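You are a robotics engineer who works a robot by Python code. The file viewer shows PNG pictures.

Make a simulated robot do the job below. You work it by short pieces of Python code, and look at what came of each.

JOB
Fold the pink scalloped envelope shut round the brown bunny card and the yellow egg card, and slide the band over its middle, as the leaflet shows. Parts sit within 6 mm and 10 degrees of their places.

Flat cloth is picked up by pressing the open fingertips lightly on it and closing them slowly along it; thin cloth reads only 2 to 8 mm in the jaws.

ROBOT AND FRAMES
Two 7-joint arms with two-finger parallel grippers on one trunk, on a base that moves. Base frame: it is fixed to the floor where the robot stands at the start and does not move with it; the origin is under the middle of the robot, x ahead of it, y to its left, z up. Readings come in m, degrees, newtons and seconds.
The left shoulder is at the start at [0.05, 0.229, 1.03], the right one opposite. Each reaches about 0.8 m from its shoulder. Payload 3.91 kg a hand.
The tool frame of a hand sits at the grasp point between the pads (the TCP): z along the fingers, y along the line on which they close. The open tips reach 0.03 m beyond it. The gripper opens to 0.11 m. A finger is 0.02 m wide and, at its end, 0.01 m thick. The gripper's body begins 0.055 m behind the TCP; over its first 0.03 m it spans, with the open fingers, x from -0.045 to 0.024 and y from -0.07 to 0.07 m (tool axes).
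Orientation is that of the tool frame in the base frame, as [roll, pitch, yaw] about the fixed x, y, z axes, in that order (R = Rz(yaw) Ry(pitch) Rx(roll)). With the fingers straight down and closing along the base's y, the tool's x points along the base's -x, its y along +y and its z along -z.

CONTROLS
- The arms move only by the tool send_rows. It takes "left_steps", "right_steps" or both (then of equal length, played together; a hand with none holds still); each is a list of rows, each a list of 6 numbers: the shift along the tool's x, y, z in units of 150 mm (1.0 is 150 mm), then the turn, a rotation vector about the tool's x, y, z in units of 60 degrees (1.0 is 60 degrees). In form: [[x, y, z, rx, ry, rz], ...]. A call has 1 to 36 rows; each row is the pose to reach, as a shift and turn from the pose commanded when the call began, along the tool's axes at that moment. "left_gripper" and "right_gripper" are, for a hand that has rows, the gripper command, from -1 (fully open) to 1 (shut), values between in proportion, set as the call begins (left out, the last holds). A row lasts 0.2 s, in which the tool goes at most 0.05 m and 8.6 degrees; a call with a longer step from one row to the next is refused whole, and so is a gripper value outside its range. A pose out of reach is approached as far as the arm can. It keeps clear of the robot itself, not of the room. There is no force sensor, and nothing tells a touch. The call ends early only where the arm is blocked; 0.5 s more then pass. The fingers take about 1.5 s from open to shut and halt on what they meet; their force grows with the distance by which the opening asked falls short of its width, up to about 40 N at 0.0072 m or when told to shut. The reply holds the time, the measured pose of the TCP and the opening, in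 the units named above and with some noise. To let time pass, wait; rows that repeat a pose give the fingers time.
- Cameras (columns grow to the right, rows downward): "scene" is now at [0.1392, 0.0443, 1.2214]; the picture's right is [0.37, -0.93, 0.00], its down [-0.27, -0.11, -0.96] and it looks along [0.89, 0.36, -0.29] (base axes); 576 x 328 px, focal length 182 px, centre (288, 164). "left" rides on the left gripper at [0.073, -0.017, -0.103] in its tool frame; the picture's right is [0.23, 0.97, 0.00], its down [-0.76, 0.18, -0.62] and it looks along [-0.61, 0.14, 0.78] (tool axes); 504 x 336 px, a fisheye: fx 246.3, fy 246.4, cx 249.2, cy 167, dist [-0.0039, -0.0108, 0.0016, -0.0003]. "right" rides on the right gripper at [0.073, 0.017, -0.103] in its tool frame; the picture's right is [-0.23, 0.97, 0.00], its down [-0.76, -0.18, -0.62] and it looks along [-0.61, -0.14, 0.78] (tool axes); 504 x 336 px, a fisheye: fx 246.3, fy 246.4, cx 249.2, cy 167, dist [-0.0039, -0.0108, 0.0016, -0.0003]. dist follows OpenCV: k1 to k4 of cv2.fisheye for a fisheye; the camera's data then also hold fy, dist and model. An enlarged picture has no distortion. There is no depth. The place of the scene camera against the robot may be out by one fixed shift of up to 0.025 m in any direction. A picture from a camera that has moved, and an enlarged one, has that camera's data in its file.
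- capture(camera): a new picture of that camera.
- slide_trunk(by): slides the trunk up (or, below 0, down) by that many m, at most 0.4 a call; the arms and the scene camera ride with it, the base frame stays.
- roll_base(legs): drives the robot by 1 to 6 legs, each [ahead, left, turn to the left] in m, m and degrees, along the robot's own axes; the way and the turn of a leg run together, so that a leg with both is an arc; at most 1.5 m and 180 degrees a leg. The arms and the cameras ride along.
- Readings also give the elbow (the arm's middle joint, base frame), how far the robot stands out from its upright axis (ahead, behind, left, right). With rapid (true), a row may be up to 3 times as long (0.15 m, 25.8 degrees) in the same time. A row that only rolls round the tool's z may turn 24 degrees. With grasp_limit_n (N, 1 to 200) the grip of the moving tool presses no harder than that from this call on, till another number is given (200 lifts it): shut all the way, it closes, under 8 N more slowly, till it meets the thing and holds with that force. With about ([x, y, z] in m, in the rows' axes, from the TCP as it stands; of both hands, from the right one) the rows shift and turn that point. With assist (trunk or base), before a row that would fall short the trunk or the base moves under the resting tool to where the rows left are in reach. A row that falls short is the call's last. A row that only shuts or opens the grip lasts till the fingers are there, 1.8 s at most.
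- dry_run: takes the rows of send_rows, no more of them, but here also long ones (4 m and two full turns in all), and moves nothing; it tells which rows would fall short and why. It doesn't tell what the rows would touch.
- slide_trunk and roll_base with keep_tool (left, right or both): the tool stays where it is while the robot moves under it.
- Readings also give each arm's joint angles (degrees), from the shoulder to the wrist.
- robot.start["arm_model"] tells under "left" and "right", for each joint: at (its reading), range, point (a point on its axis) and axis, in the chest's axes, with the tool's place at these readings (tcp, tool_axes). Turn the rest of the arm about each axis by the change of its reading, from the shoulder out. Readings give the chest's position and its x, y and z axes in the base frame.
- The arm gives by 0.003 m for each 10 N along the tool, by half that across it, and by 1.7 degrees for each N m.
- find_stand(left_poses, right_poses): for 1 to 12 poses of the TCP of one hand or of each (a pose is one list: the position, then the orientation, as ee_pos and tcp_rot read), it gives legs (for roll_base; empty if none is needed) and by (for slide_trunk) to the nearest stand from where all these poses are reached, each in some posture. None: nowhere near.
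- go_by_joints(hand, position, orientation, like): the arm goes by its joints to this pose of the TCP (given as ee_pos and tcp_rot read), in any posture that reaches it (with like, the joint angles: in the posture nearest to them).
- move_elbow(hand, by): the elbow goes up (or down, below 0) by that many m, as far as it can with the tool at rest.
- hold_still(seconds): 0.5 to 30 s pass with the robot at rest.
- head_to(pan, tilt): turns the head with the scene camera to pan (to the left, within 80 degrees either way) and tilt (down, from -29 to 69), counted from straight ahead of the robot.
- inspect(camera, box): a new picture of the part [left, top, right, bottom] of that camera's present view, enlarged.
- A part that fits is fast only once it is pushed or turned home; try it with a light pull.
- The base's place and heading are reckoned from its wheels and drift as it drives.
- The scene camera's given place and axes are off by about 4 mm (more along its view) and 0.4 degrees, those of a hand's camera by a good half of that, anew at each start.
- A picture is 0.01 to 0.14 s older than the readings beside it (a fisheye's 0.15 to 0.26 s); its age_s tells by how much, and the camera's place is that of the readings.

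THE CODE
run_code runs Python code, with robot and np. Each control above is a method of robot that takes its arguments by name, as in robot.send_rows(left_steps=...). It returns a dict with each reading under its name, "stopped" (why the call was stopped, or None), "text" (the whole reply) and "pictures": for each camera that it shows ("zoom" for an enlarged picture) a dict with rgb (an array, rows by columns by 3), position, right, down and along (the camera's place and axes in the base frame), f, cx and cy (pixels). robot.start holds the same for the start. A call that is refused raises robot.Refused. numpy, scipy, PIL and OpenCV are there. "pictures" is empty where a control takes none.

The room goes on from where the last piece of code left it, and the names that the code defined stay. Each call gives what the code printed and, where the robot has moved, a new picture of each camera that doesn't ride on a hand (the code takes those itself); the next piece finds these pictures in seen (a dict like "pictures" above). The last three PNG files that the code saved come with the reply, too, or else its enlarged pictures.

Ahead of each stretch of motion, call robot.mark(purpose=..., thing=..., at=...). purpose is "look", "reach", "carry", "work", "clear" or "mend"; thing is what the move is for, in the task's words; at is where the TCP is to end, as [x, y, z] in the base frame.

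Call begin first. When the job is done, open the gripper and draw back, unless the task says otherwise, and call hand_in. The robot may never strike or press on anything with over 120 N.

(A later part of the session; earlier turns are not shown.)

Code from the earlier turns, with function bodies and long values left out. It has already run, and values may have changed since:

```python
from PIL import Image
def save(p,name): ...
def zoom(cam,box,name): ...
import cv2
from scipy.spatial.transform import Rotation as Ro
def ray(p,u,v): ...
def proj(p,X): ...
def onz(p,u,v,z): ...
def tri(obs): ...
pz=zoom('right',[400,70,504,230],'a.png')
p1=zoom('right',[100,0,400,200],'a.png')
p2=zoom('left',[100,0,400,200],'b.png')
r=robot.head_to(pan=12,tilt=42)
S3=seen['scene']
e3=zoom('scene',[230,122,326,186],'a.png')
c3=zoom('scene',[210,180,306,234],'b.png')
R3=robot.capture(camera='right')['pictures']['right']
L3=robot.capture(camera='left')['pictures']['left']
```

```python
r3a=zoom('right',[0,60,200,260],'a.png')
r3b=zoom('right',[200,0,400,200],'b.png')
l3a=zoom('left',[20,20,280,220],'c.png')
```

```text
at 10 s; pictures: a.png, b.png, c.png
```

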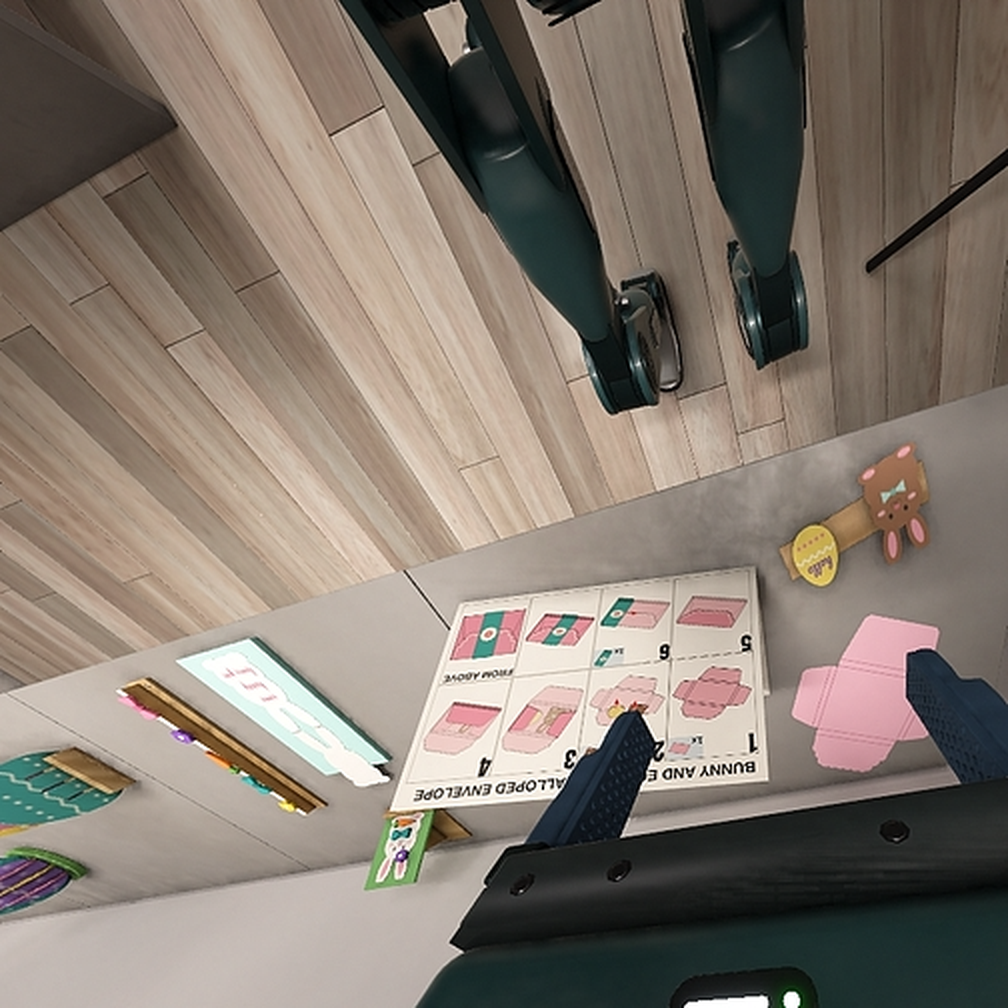

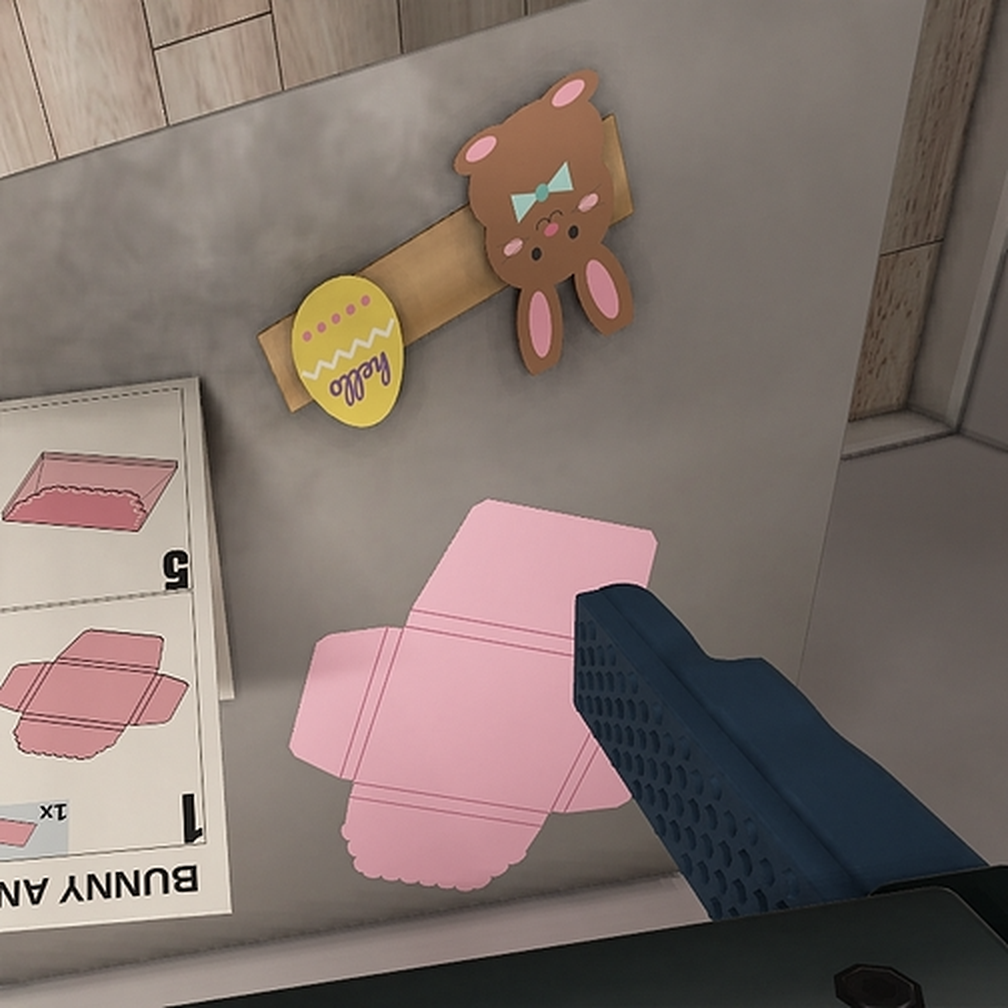

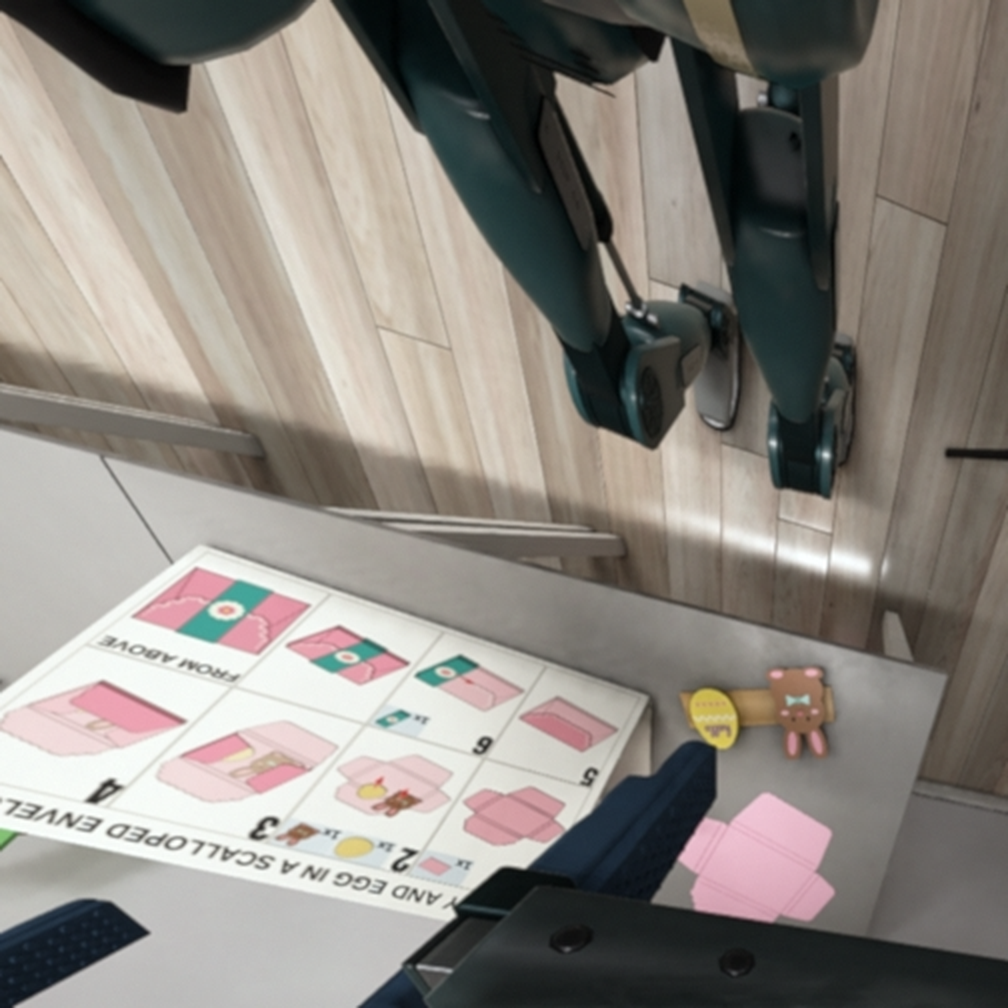

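```python
def Z(p,u,v): return (p,u/2-0.25,v/2-0.25)
print({k:v for k,v in e3.items() if k!='rgb'})
print({k:v for k,v in r3b.items() if k!='rgb'})
pts={'baseBR':((623,484),(406,629)),'baseTR':((803,314),(355,780)),'baseTL':((505,186),(551,812)),
'botflapR':((430,600),(488,499)),'botflapL':((195,468),(655,537)),'rflapB':((768,516),(322,637)),'rflapT':((891,384),(291,751))}
for k,(a,b) in pts.items():
    print(k,tri([Z(e3,*a),Z(r3b,*b)]))
pts={'nose':((335,321),(551,229)),'knot':((325,379),(542,192)),'footL':((215,497),(568,92)),'footR':((398,486),(481,149)),'dot1':((709,358),(365,300)),'dot5':((845,351),(306,336)),'boardR_near':((945,418),(258,335)),'boardR_far':((933,270),(291,412)),'boardL_near':((156,459),(613,115))}
for k,(a,b) in pts.items():
    print(k,tri([Z(c3,*a),Z(r3b,*b)]))
print('leaf',tri([(S3,302.5,213),Z(r3b,199,378)]),tri([(S3,324,103.5),Z(r3b,231,912)]),tri([(S3,537.5,132.5),Z(r3a,390,810)]),tri([(S3,477,263),Z(r3a,459,604)]))
print('leaf foot',onz(*Z(r3b,234,698),0.885))
print(proj(L3,[[0.9,0.2,0.885],[0.9,0.3,0.885],[0.85,0.1,0.885]]),proj(R3,[[0.9,0.2,0.885],[0.9,0.3,0.885]]))
```

```text
{'position': array([0.3272, 0.3778, 1.3298]), 'right': array([ 0.1241, -0.9923,  0.    ]), 'down': array([-0.6645, -0.0831, -0.7427]), 'along': array([ 0.7369,  0.0922, -0.6697]), 'f': 932.4, 'cx': 339.2, 'cy': 215.2, 'age_s': 0.138}
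{'position': array([0.54  , 0.4161, 1.3967]), 'right': array([0.3078, 0.9515, 0.0002]), 'down': array([ 0.744 , -0.2409,  0.6232]), 'along': array([ 0.593 , -0.1916, -0.7821]), 'f': 443.8, 'cx': 109.2, 'cy': 434.8, 'age_s': 0.228}
baseBR (array([0.7839, 0.4551, 0.8879]), [0.000817046138838058, 0.000817046138838048])
baseTR (array([0.8753, 0.4016, 0.8953]), [0.0019401653065739565, 0.0019401653065739064])
baseTL (array([0.9387, 0.525 , 0.8992]), [3.5900812285338845e-07, 3.5900812290538176e-07])
botflapR (array([0.7239, 0.5106, 0.8866]), [0.0022046647225726058, 0.00220466472257258])
botflapL (array([0.7719, 0.6003, 0.8896]), [0.0012913294587510633, 0.001291329458751228])
rflapB (array([0.7727, 0.405 , 0.8896]), [0.001571898636925269, 0.0015718986369252636])
rflapT (array([0.8418, 0.3669, 0.893 ]), [0.001545819486796091, 0.0015458194867959507])
nose (array([0.6091, 0.5546, 0.8965]), [0.001156503724305284, 0.001156503724305024])
knot (array([0.5942, 0.5523, 0.8953]), [0.0011280964036439098, 0.0011280964036439961])
footL (array([0.5631, 0.5668, 0.8935]), [0.0014712390948205768, 0.0014712390948205308])
footR (array([0.5709, 0.5283, 0.8931]), [0.0007600233233835713, 0.0007600233233834448])
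dot1 (array([0.6103, 0.4667, 0.8958]), [0.00015942961035388386, 0.00015942961035390213])
dot5 (array([0.6161, 0.4359, 0.8958]), [0.0004459153239053308, 0.00044591532390532424])
boardR_near (array([0.6107, 0.4127, 0.8806]), [0.0014304097439496086, 0.0014304097439496153])
boardR_far (array([0.6485, 0.4198, 0.8857]), [0.0009359926299449893, 0.0009359926299449095])
boardL_near (array([0.5776, 0.5892, 0.8808]), [0.0016986078249174913, 0.0016986078249176823])
leaf (array([0.6199, 0.3764, 0.8805]), [0.0034045476952086987, 0.0034045476952087777]) (array([0.7519, 0.3486, 1.1459]), [0.004067241123913555, 0.0040672411239135505]) (array([ 0.6757, -0.0442,  1.1405]), [0.007033558039352873, 0.007033558039352595]) (array([ 0.5376, -0.0279,  0.8795]), [0.005141324458686035, 0.0051413244586859036])
leaf foot [0.7973 0.3432 0.885 ]
[[ 89.3751 164.8895]
 [116.6816 168.7647]
 [ 61.3952 148.5427]] [[213.7639 167.3761]
 [249.2916 158.0601]]
at 10 s; pictures: none, as the robot has not moved
```

```python
def zraw(cam,box): return robot.inspect(camera=cam,box=box)['pictures']['zoom']
# leaflet corners in scene picture
cs=np.array([[324,103.5],[537.5,132.5],[477,263],[302.5,213]])
# 3d rectangle fit: plane from vanishing geometry
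from scipy.optimize import least_squares
def leafmodel(x):
    O=x[:3]; Rm=Ro.from_euler('zy',[0,0]).as_matrix()
    yaw,lean,w,h=x[3:7]
    a=np.array([np.sin(yaw),-np.cos(yaw),0]); n=np.array([np.cos(yaw),np.sin(yaw),0]); u=n*np.sin(lean)+np.array([0,0,1])*np.cos(lean)
    return np.array([O+u*h,O+u*h+a*w,O+a*w,O]),a,u
res=least_squares(lambda x: np.r_[(proj(S3,leafmodel(x)[0])-cs).ravel(),(x[2]-0.883)*1000],[0.62,0.376,0.883,-0.2,0.45,0.41,0.29])
print(res.x,res.fun); LC,La,Lu=leafmodel(res.x); print(LC)
def rect(p,O,ax,ay,w,h,s):
    U,V=np.meshgrid(np.arange(int(w*s))/s,np.arange(int(h*s))/s)
    X=O+U[...,None]*ax+V[...,None]*ay
    uv=proj(p,X).astype(np.float32)
    return cv2.remap(p['rgb'],uv[...,0],uv[...,1],cv2.INTER_CUBIC)
W,H=res.x[5:7]
lp2=zraw('scene',[355,118,415,182]); lp3=zraw('scene',[400,125,470,195]); lp4=zraw('scene',[447,135,525,205]); lp1=zraw('scene',[310,110,370,178])
Image.fromarray(rect(lp2,LC[0]+La*W*0.25-Lu*0.025,La,-Lu,W*0.26,0.14,8000)).save('a.png')
Image.fromarray(rect(lp3,LC[0]+La*W*0.49-Lu*0.025,La,-Lu,W*0.26,0.14,8000)).save('b.png')
Image.fromarray(rect(lp4,LC[0]+La*W*0.73-Lu*0.025,La,-Lu,W*0.26,0.14,8000)).save('c.png')
```

```text
[ 0.6189  0.3733  0.883  -0.1995  0.5315  0.4131  0.2985] [ 0.0741  0.0772  0.0137 -0.0442 -0.0058 -0.0138 -0.0979 -0.0066 -0.    ]
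[[ 0.7672  0.3433  1.1403]
 [ 0.6853 -0.0616  1.1403]
 [ 0.537  -0.0316  0.883 ]
 [ 0.6189  0.3733  0.883 ]]
at 10 s; pictures: a.png, b.png, c.png
```

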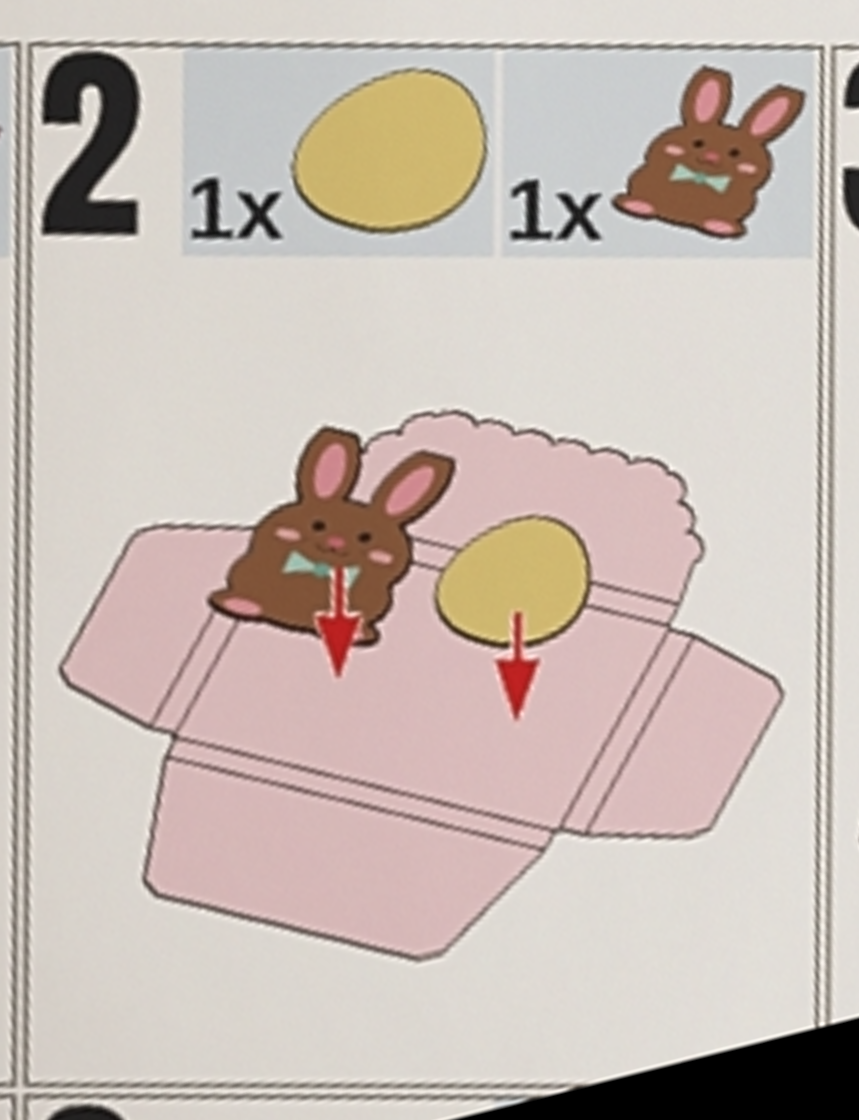

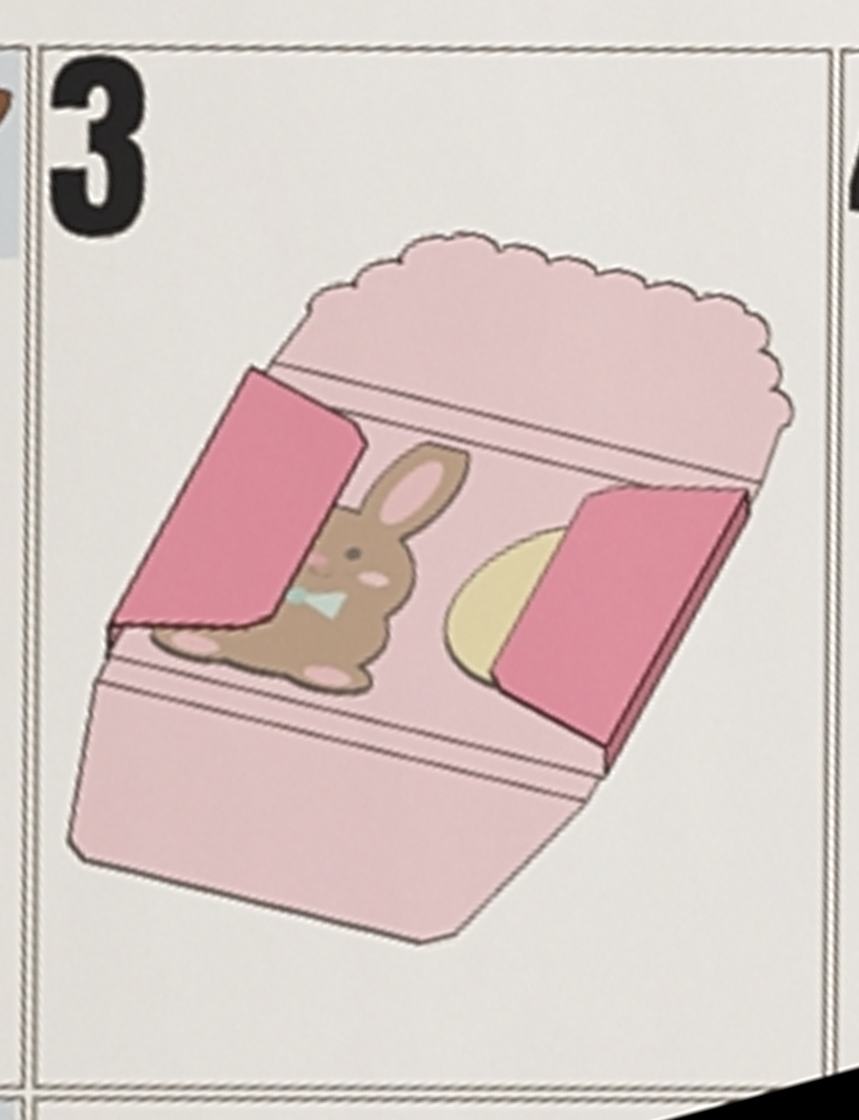

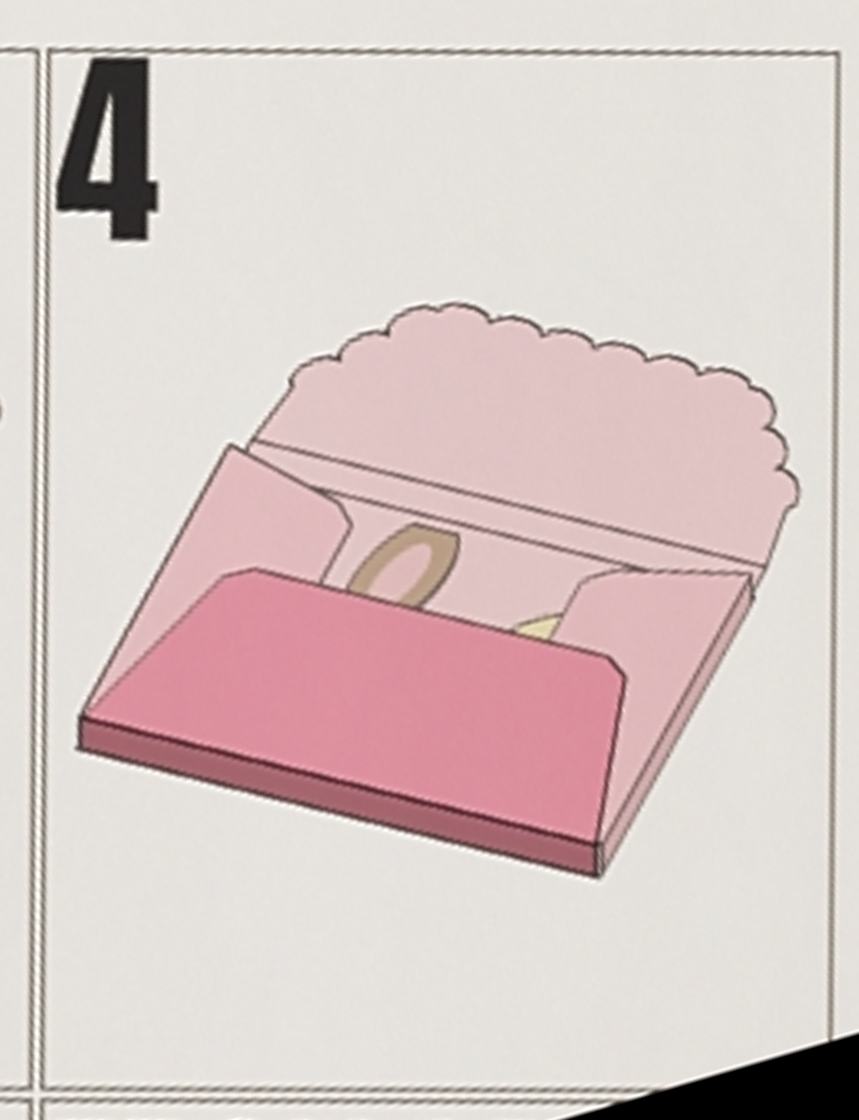

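```python
def top(p,x0,x1,y0,y1,z,s):
    # image up = +x, image left = +y
    return rect(p,np.array([x1,y1,z]),np.array([0,-1.,0]),np.array([-1.,0,0]),y1-y0,x1-x0,s)
def grid(im,x0,x1,y0,y1,s,step=0.05):
    im=im.copy()
    for x in np.arange(np.ceil(x0/step)*step,x1,step):
        v=int(round((x1-x)*s)); cv2.line(im,(0,v),(im.shape[1],v),(0,0,255),1); cv2.putText(im,'%.2f'%x,(2,v-3),0,0.45,(0,0,255),1)
    for y in np.arange(np.ceil(y0/step)*step,y1,step):
        u=int(round((y1-y)*s)); cv2.line(im,(u,0),(u,im.shape[0]),(0,0,255),1); cv2.putText(im,'%.2f'%y,(u+2,12),0,0.45,(0,0,255),1)
    return im
def topv(p,x0,x1,y0,y1,z,s,name,step=0.05):
    im=top(p,x0,x1,y0,y1,z,s)
    if step: im=grid(im,x0,x1,y0,y1,s,step)
    Image.fromarray(im).save(name)
topv(e3,0.68,1.08,0.30,0.70,0.883,2500,'a.png')
topv(r3b,0.5,1.08,0.28,0.72,0.883,2000,'b.png')
topv(c3,0.53,0.69,0.39,0.62,0.895,5000,'c.png')
```

```text
at 10 s; pictures: a.png, b.png, c.png
```

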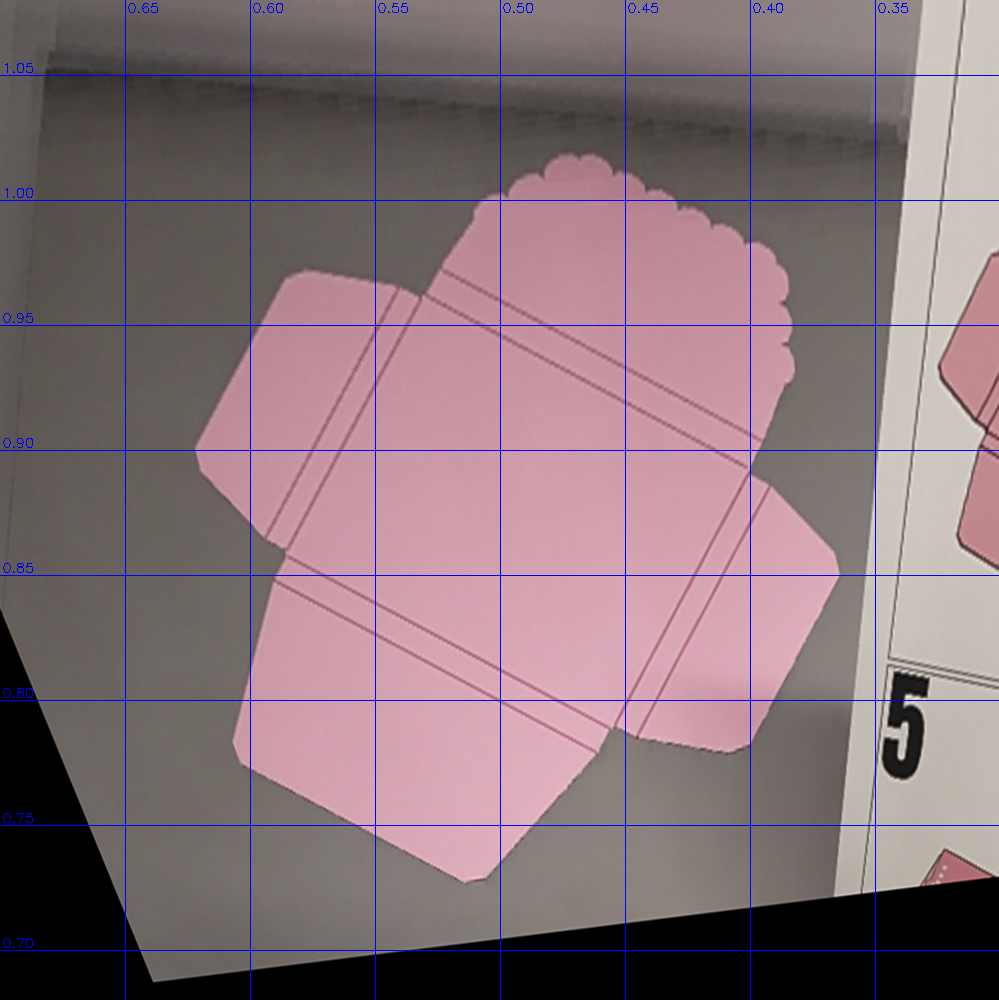

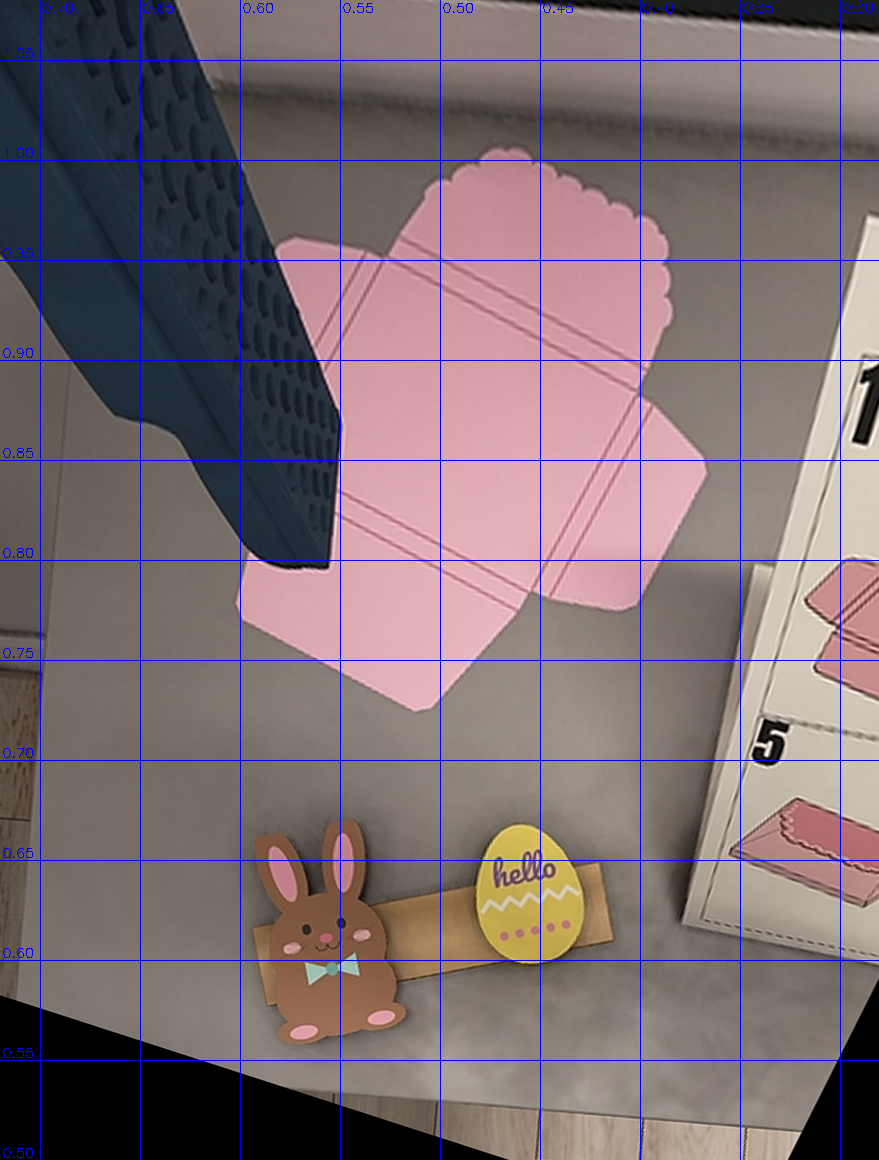

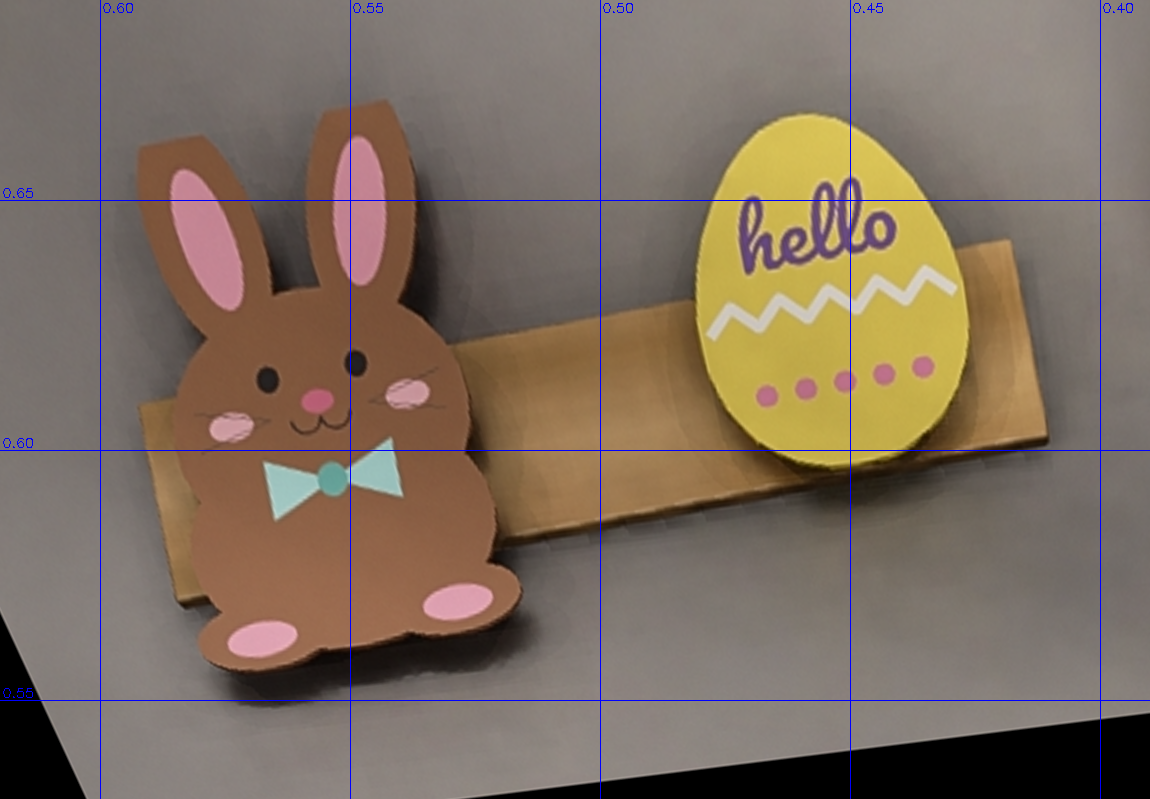

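```python
p=zoom('scene',[90,40,160,85],'a.png')
p=zoom('right',[320,80,400,160],'b.png')
p=zoom('scene',[230,20,290,55],'c.png')
```

```text
at 10 s; pictures: a.png, b.png, c.png
```

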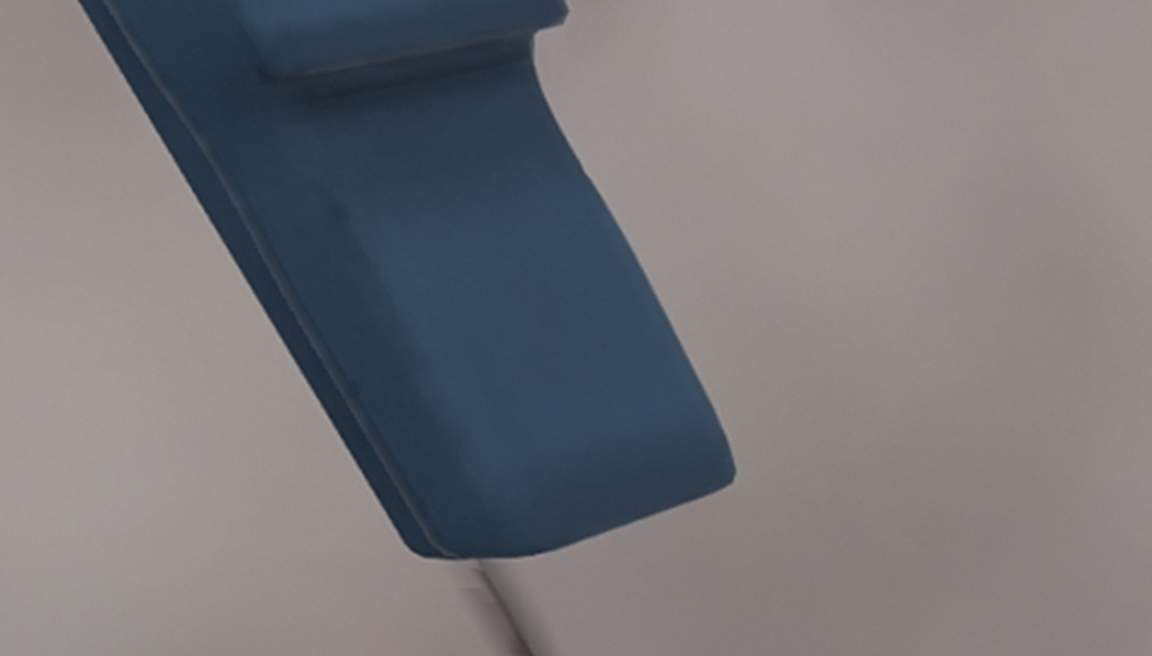

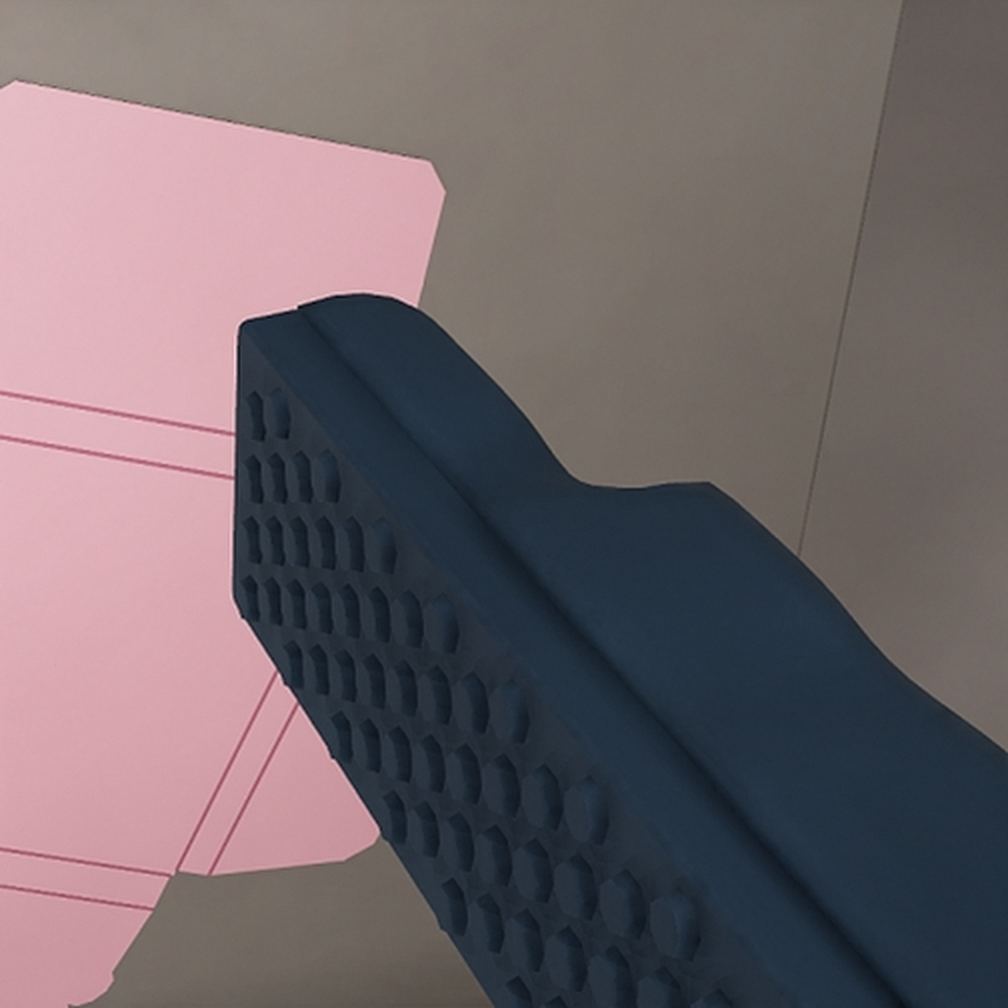

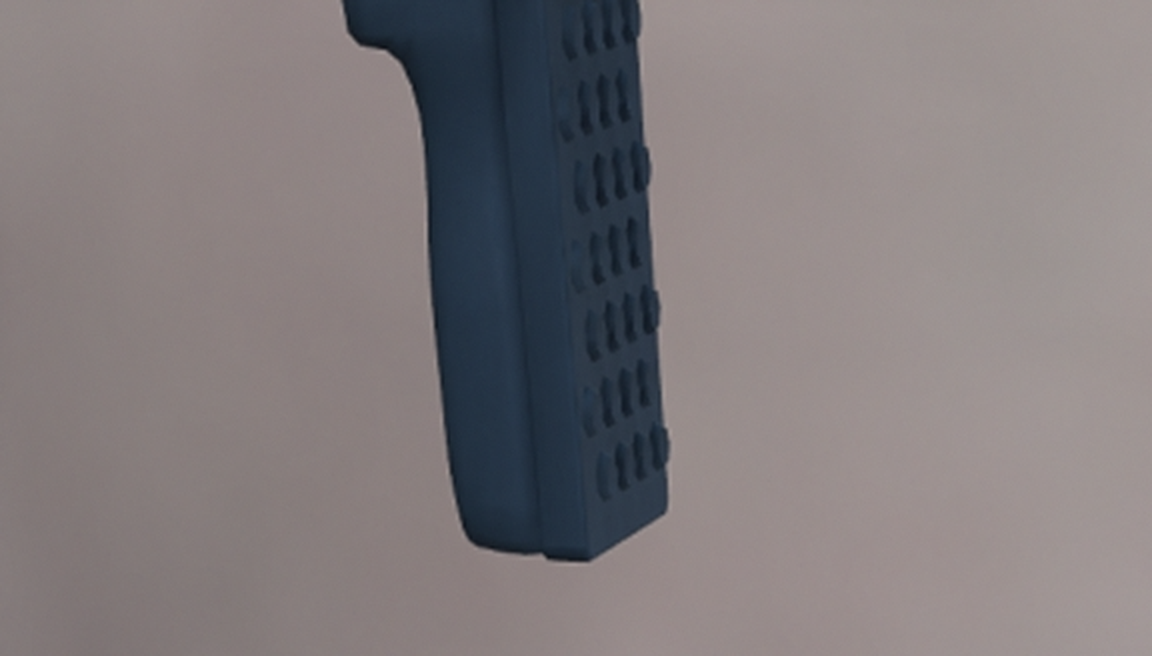

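```python
AM=robot.start['arm_model']
def Rof(rpy): return Ro.from_euler('xyz',rpy,degrees=True).as_matrix()
def rpy(R): return Ro.from_matrix(R).as_euler('xyz',degrees=True)
def fk(h,q):
    m=AM[h]; R=np.eye(3); t=np.zeros(3); pts=[]
    for i in range(7):
        p=np.array(m['point'][i]); a=np.array(m['axis'][i]); a=a/np.linalg.norm(a)
        pts.append(R@p+t)
        Ri=Ro.from_rotvec(a*np.radians(q[i]-m['at'][i])).as_matrix()
        t=R@(p-Ri@p)+t; R=R@Ri
    return R@np.array(m['tcp'])+t, R@np.array(m['tool_axes']).T, np.array(pts)
st=r if 'left_ee_pos' in r else None
print(r.keys())
pa=zoom('left',[0,0,330,120],'a.png')
pb=zoom('right',[0,0,330,120],'b.png')
print({k:v for k,v in pa.items() if k!='rgb'});print({k:v for k,v in pb.items() if k!='rgb'})
d=robot.dry_run(left_steps=[[0,0,1,0,0,0]]); print(d)
```

```text
dict_keys(['stopped', 'text', 't', 'left_ee_pos', 'left_tcp_rot', 'left_grip_width', 'left_joint angles', 'left_elbow', 'right_ee_pos', 'right_tcp_rot', 'right_grip_width', 'right_joint angles', 'right_elbow', 'trunk travel left (down, up)', 'robot x, y, heading', 'stands out', 'chest position', 'chest axes', 'head pan, tilt', 'pictures'])
{'position': array([0.4418, 0.6231, 1.3872]), 'right': array([-0.1468,  0.9892, -0.0009]), 'down': array([0.7744, 0.1155, 0.622 ]), 'along': array([ 0.6154,  0.0906, -0.783 ]), 'f': 197.2, 'cx': 422.6, 'cy': 422.6, 'age_s': 0.206}
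{'position': array([0.54  , 0.4161, 1.3967]), 'right': array([0.3078, 0.9515, 0.0002]), 'down': array([ 0.744 , -0.2409,  0.6232]), 'along': array([ 0.593 , -0.1916, -0.7821]), 'f': 197.2, 'cx': 422.6, 'cy': 422.6, 'age_s': 0.228}
{'stopped': None, 'text': 'every row is in reach', 'every row is in reach': '', 'pictures': {}}
at 10 s; pictures: scene, a.png, b.png
```

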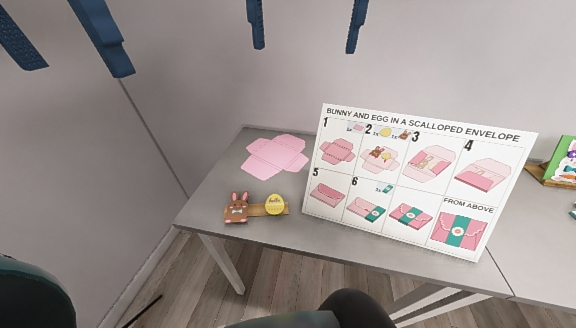

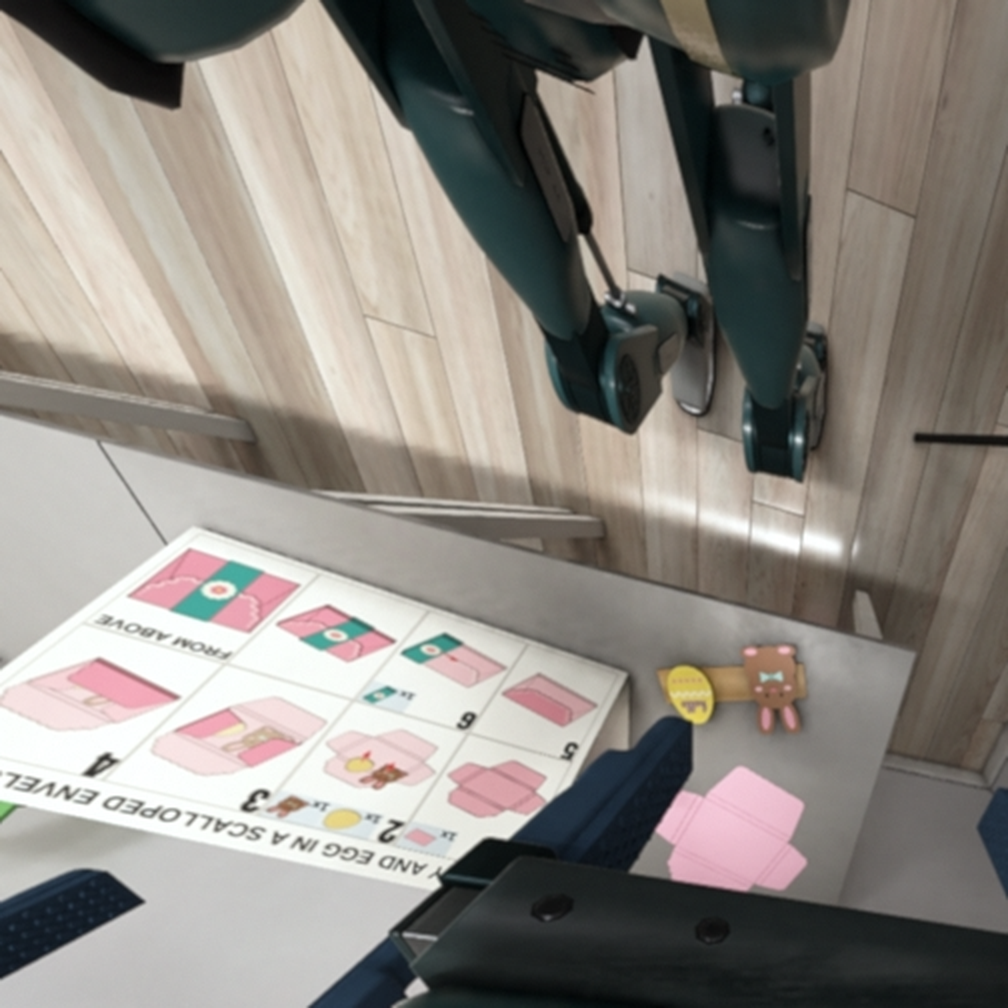

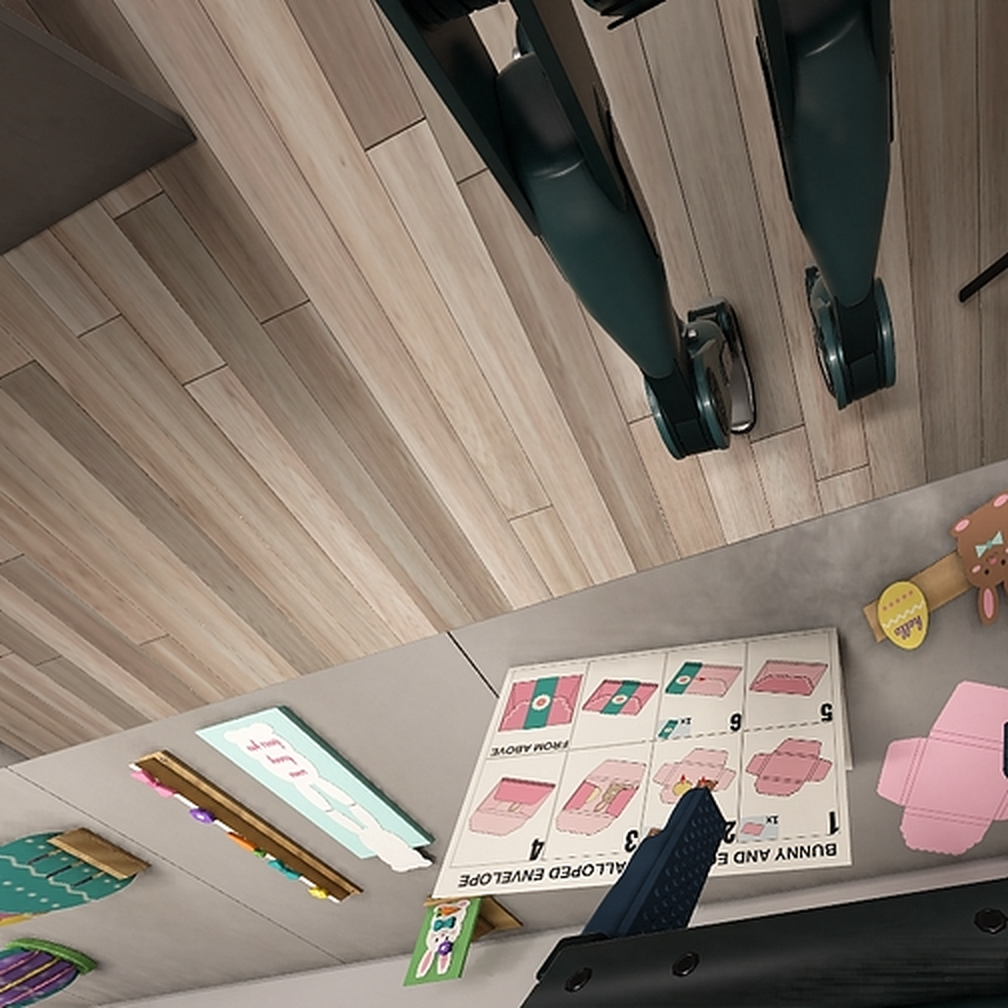

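```python
print('pelvis',tri([Z(pa,580,78),Z(pb,612,27)]))
print('kneeL',tri([Z(pa,748,473),Z(pb,842,408)]),tri([Z(pa,803,480),Z(pb,893,385)]))
print('toeR',tri([Z(pa,697,416),Z(pb,742,433)]))
print('tripod foot',tri([Z(pa,917,438),Z(pb,963,297)]))
print('leg',onz(*Z(pa,862,592),0), 'corner',onz(*Z(pa,915,652),0.883))
# left-right hand camera stereo on the cards / envelope
lz=zoom('left',[135,45,245,155],'a.png')
lz2=zoom('left',[130,105,240,215],'b.png')
rz=zoom('right',[250,0,360,110],'c.png')
```

```text
pelvis (array([0.1485, 0.3296, 0.6668]), [0.006890501334207585, 0.006890501334207603])
kneeL (array([0.3939, 0.455 , 0.505 ]), [0.003876253833536329, 0.0038762538335363494]) (array([0.3871, 0.5407, 0.4602]), [0.00486227793694079, 0.004862277936940835])
toeR (array([ 0.2744,  0.2271, -0.0303]), [0.0005367427024583519, 0.0005367427024583276])
tripod foot (array([0.2451, 0.7676, 0.0309]), [0.004898246559793352, 0.0048982465597934045])
leg [0.5722 0.6901 0.    ] corner [0.5387 0.7193 0.883 ]
at 10 s; pictures: a.png, b.png, c.png
```

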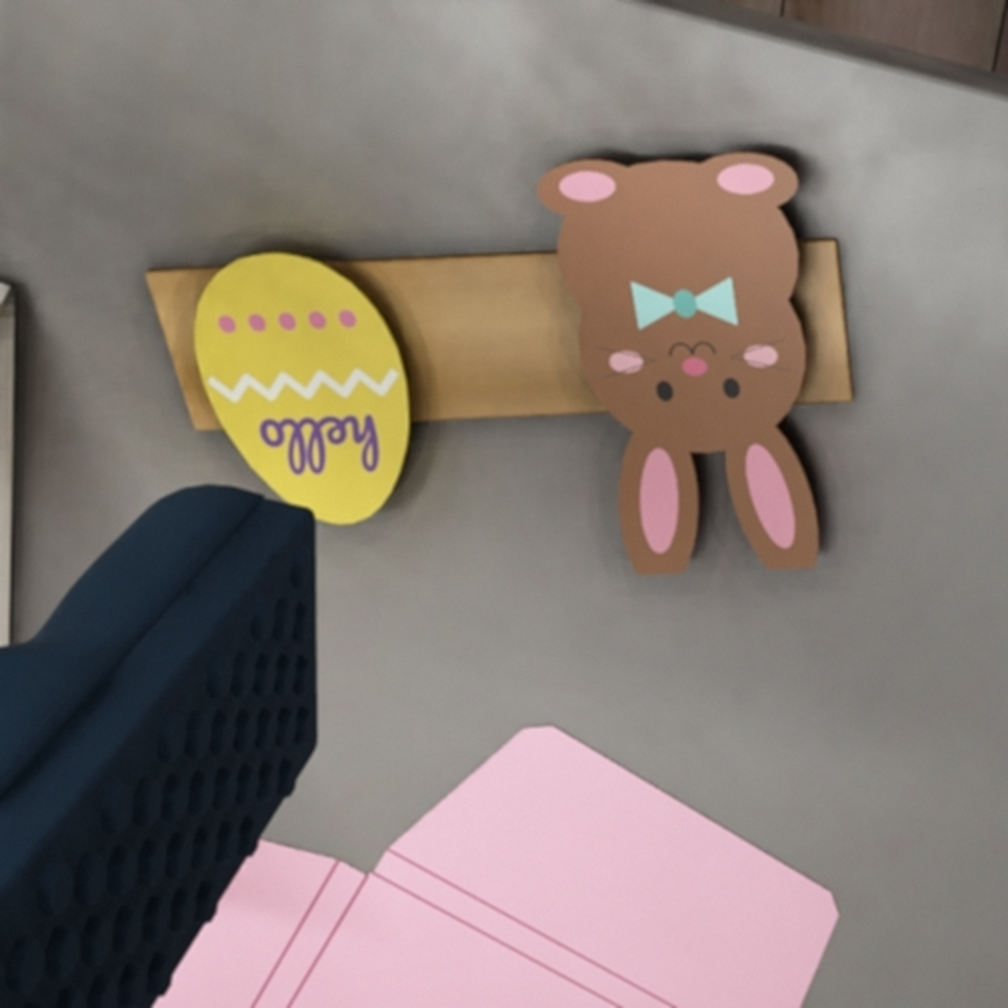

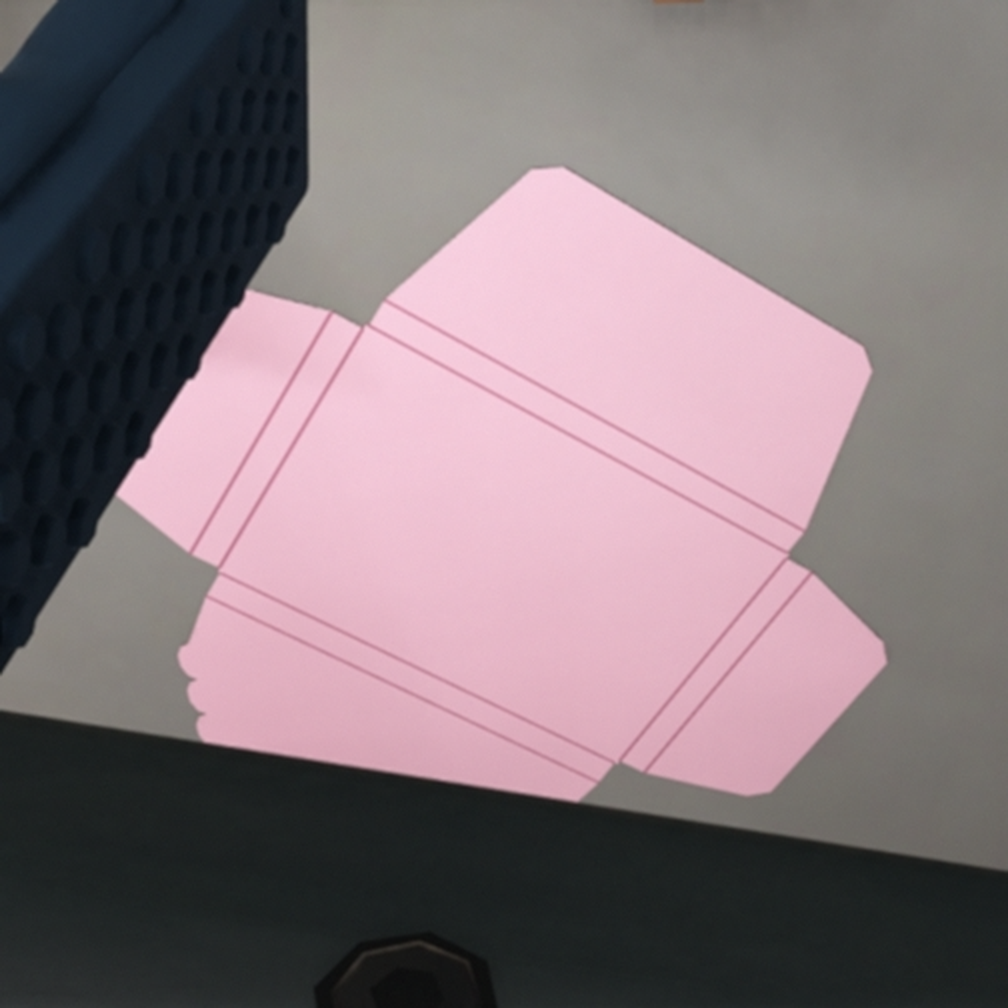

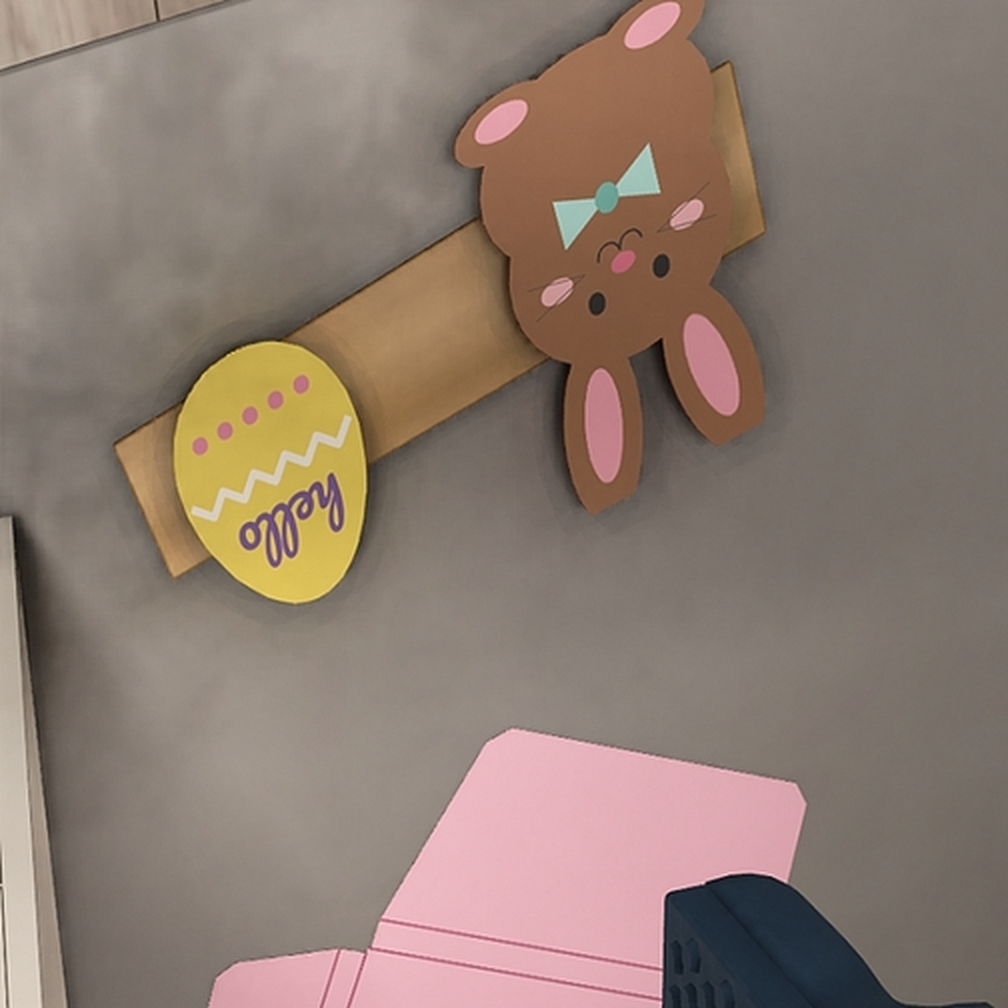

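```python
pts={'nose':((694,366),(623,261)),'knot':((684,303),(606,197)),'eyeR':((665,391),(597,303)),'eyeL':((731,387),(661,265)),'footR':((587,186),(501,121)),'footL':((745,179),(653,25)),'dot1':((347,319),(301,384)),'dot5':((227,324),(199,446)),
'brd1':((146,272),(115,444)),'brd2':((836,239),(730,62)),'brd3':((853,400),(765,231)),'brd4':((195,429),(174,577)),'bf1':((553,726),(513,728)),'bf2':((832,892),(796,783)),'bf3':((839,913),(806,803)),'BR':((368,873),(369,949)),'g':((388,850),(381,920))}
for k,(a,b) in pts.items():
    print(k,tri([Z(lz,*a),Z(rz,*b)]))
pts={'BR':((365,325),(406,629)),'TR':((219,571),(355,780)),'TL':((619,763),(551,812))}
for k,(a,b) in pts.items():
    print(k,tri([Z(lz2,*a),Z(r3b,*b)]))
```

```text
nose (array([0.6097, 0.5569, 0.8813]), [0.0022111272396892916, 0.002211127239689242])
knot (array([0.5941, 0.5538, 0.8813]), [0.0022360571749009874, 0.0022360571749009935])
eyeR (array([0.6173, 0.5494, 0.8812]), [0.0020599461181381963, 0.0020599461181383307])
eyeL (array([0.6138, 0.5668, 0.8809]), [0.0022013784847451953, 0.0022013784847452807])
footR (array([0.5695, 0.5291, 0.8819]), [0.0023328073852627042, 0.0023328073852627892])
footL (array([0.5623, 0.5681, 0.8816]), [0.0024510422482887655, 0.0024510422482884593])
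dot1 (array([0.6103, 0.4674, 0.8831]), [0.0021561341595859426, 0.0021561341595861144])
dot5 (array([0.6163, 0.4363, 0.8828]), [0.0020984851224133973, 0.0020984851224135482])
brd1 (array([0.6095, 0.4132, 0.8727]), [0.0022563876010524473, 0.002256387601052417])
brd2 (array([0.5766, 0.5908, 0.8676]), [0.0025563915977228724, 0.002556391597722736])
brd3 (array([0.6169, 0.5987, 0.8675]), [0.002148664919472128, 0.0021486649194719064])
brd4 (array([0.6493, 0.4206, 0.8733]), [0.0020547627888777825, 0.002054762788877905])
bf1 (array([0.7288, 0.5155, 0.8678]), [0.0018227536780897014, 0.0018227536780898038])
bf2 (array([0.7777, 0.6052, 0.8648]), [0.00153232531009803, 0.0015323253100981908])
bf3 (array([0.7856, 0.6082, 0.865 ]), [0.0016384617604008457, 0.0016384617604007956])
BR (array([0.7887, 0.4561, 0.8711]), [0.0015779863829628049, 0.001577986382962737])
g (array([0.7805, 0.4624, 0.8687]), [0.0015334437826803877, 0.0015334437826801995])
BR (array([0.79  , 0.4563, 0.8698]), [0.0023494932298172224, 0.002349493229817111])
TR (array([0.889 , 0.4027, 0.873 ]), [0.0006825843593065671, 0.0006825843593066038])
TL (array([0.9636, 0.5317, 0.8672]), [0.0007024079267052602, 0.0007024079267052563])
at 10 s; pictures: none, as the robot has not moved
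```

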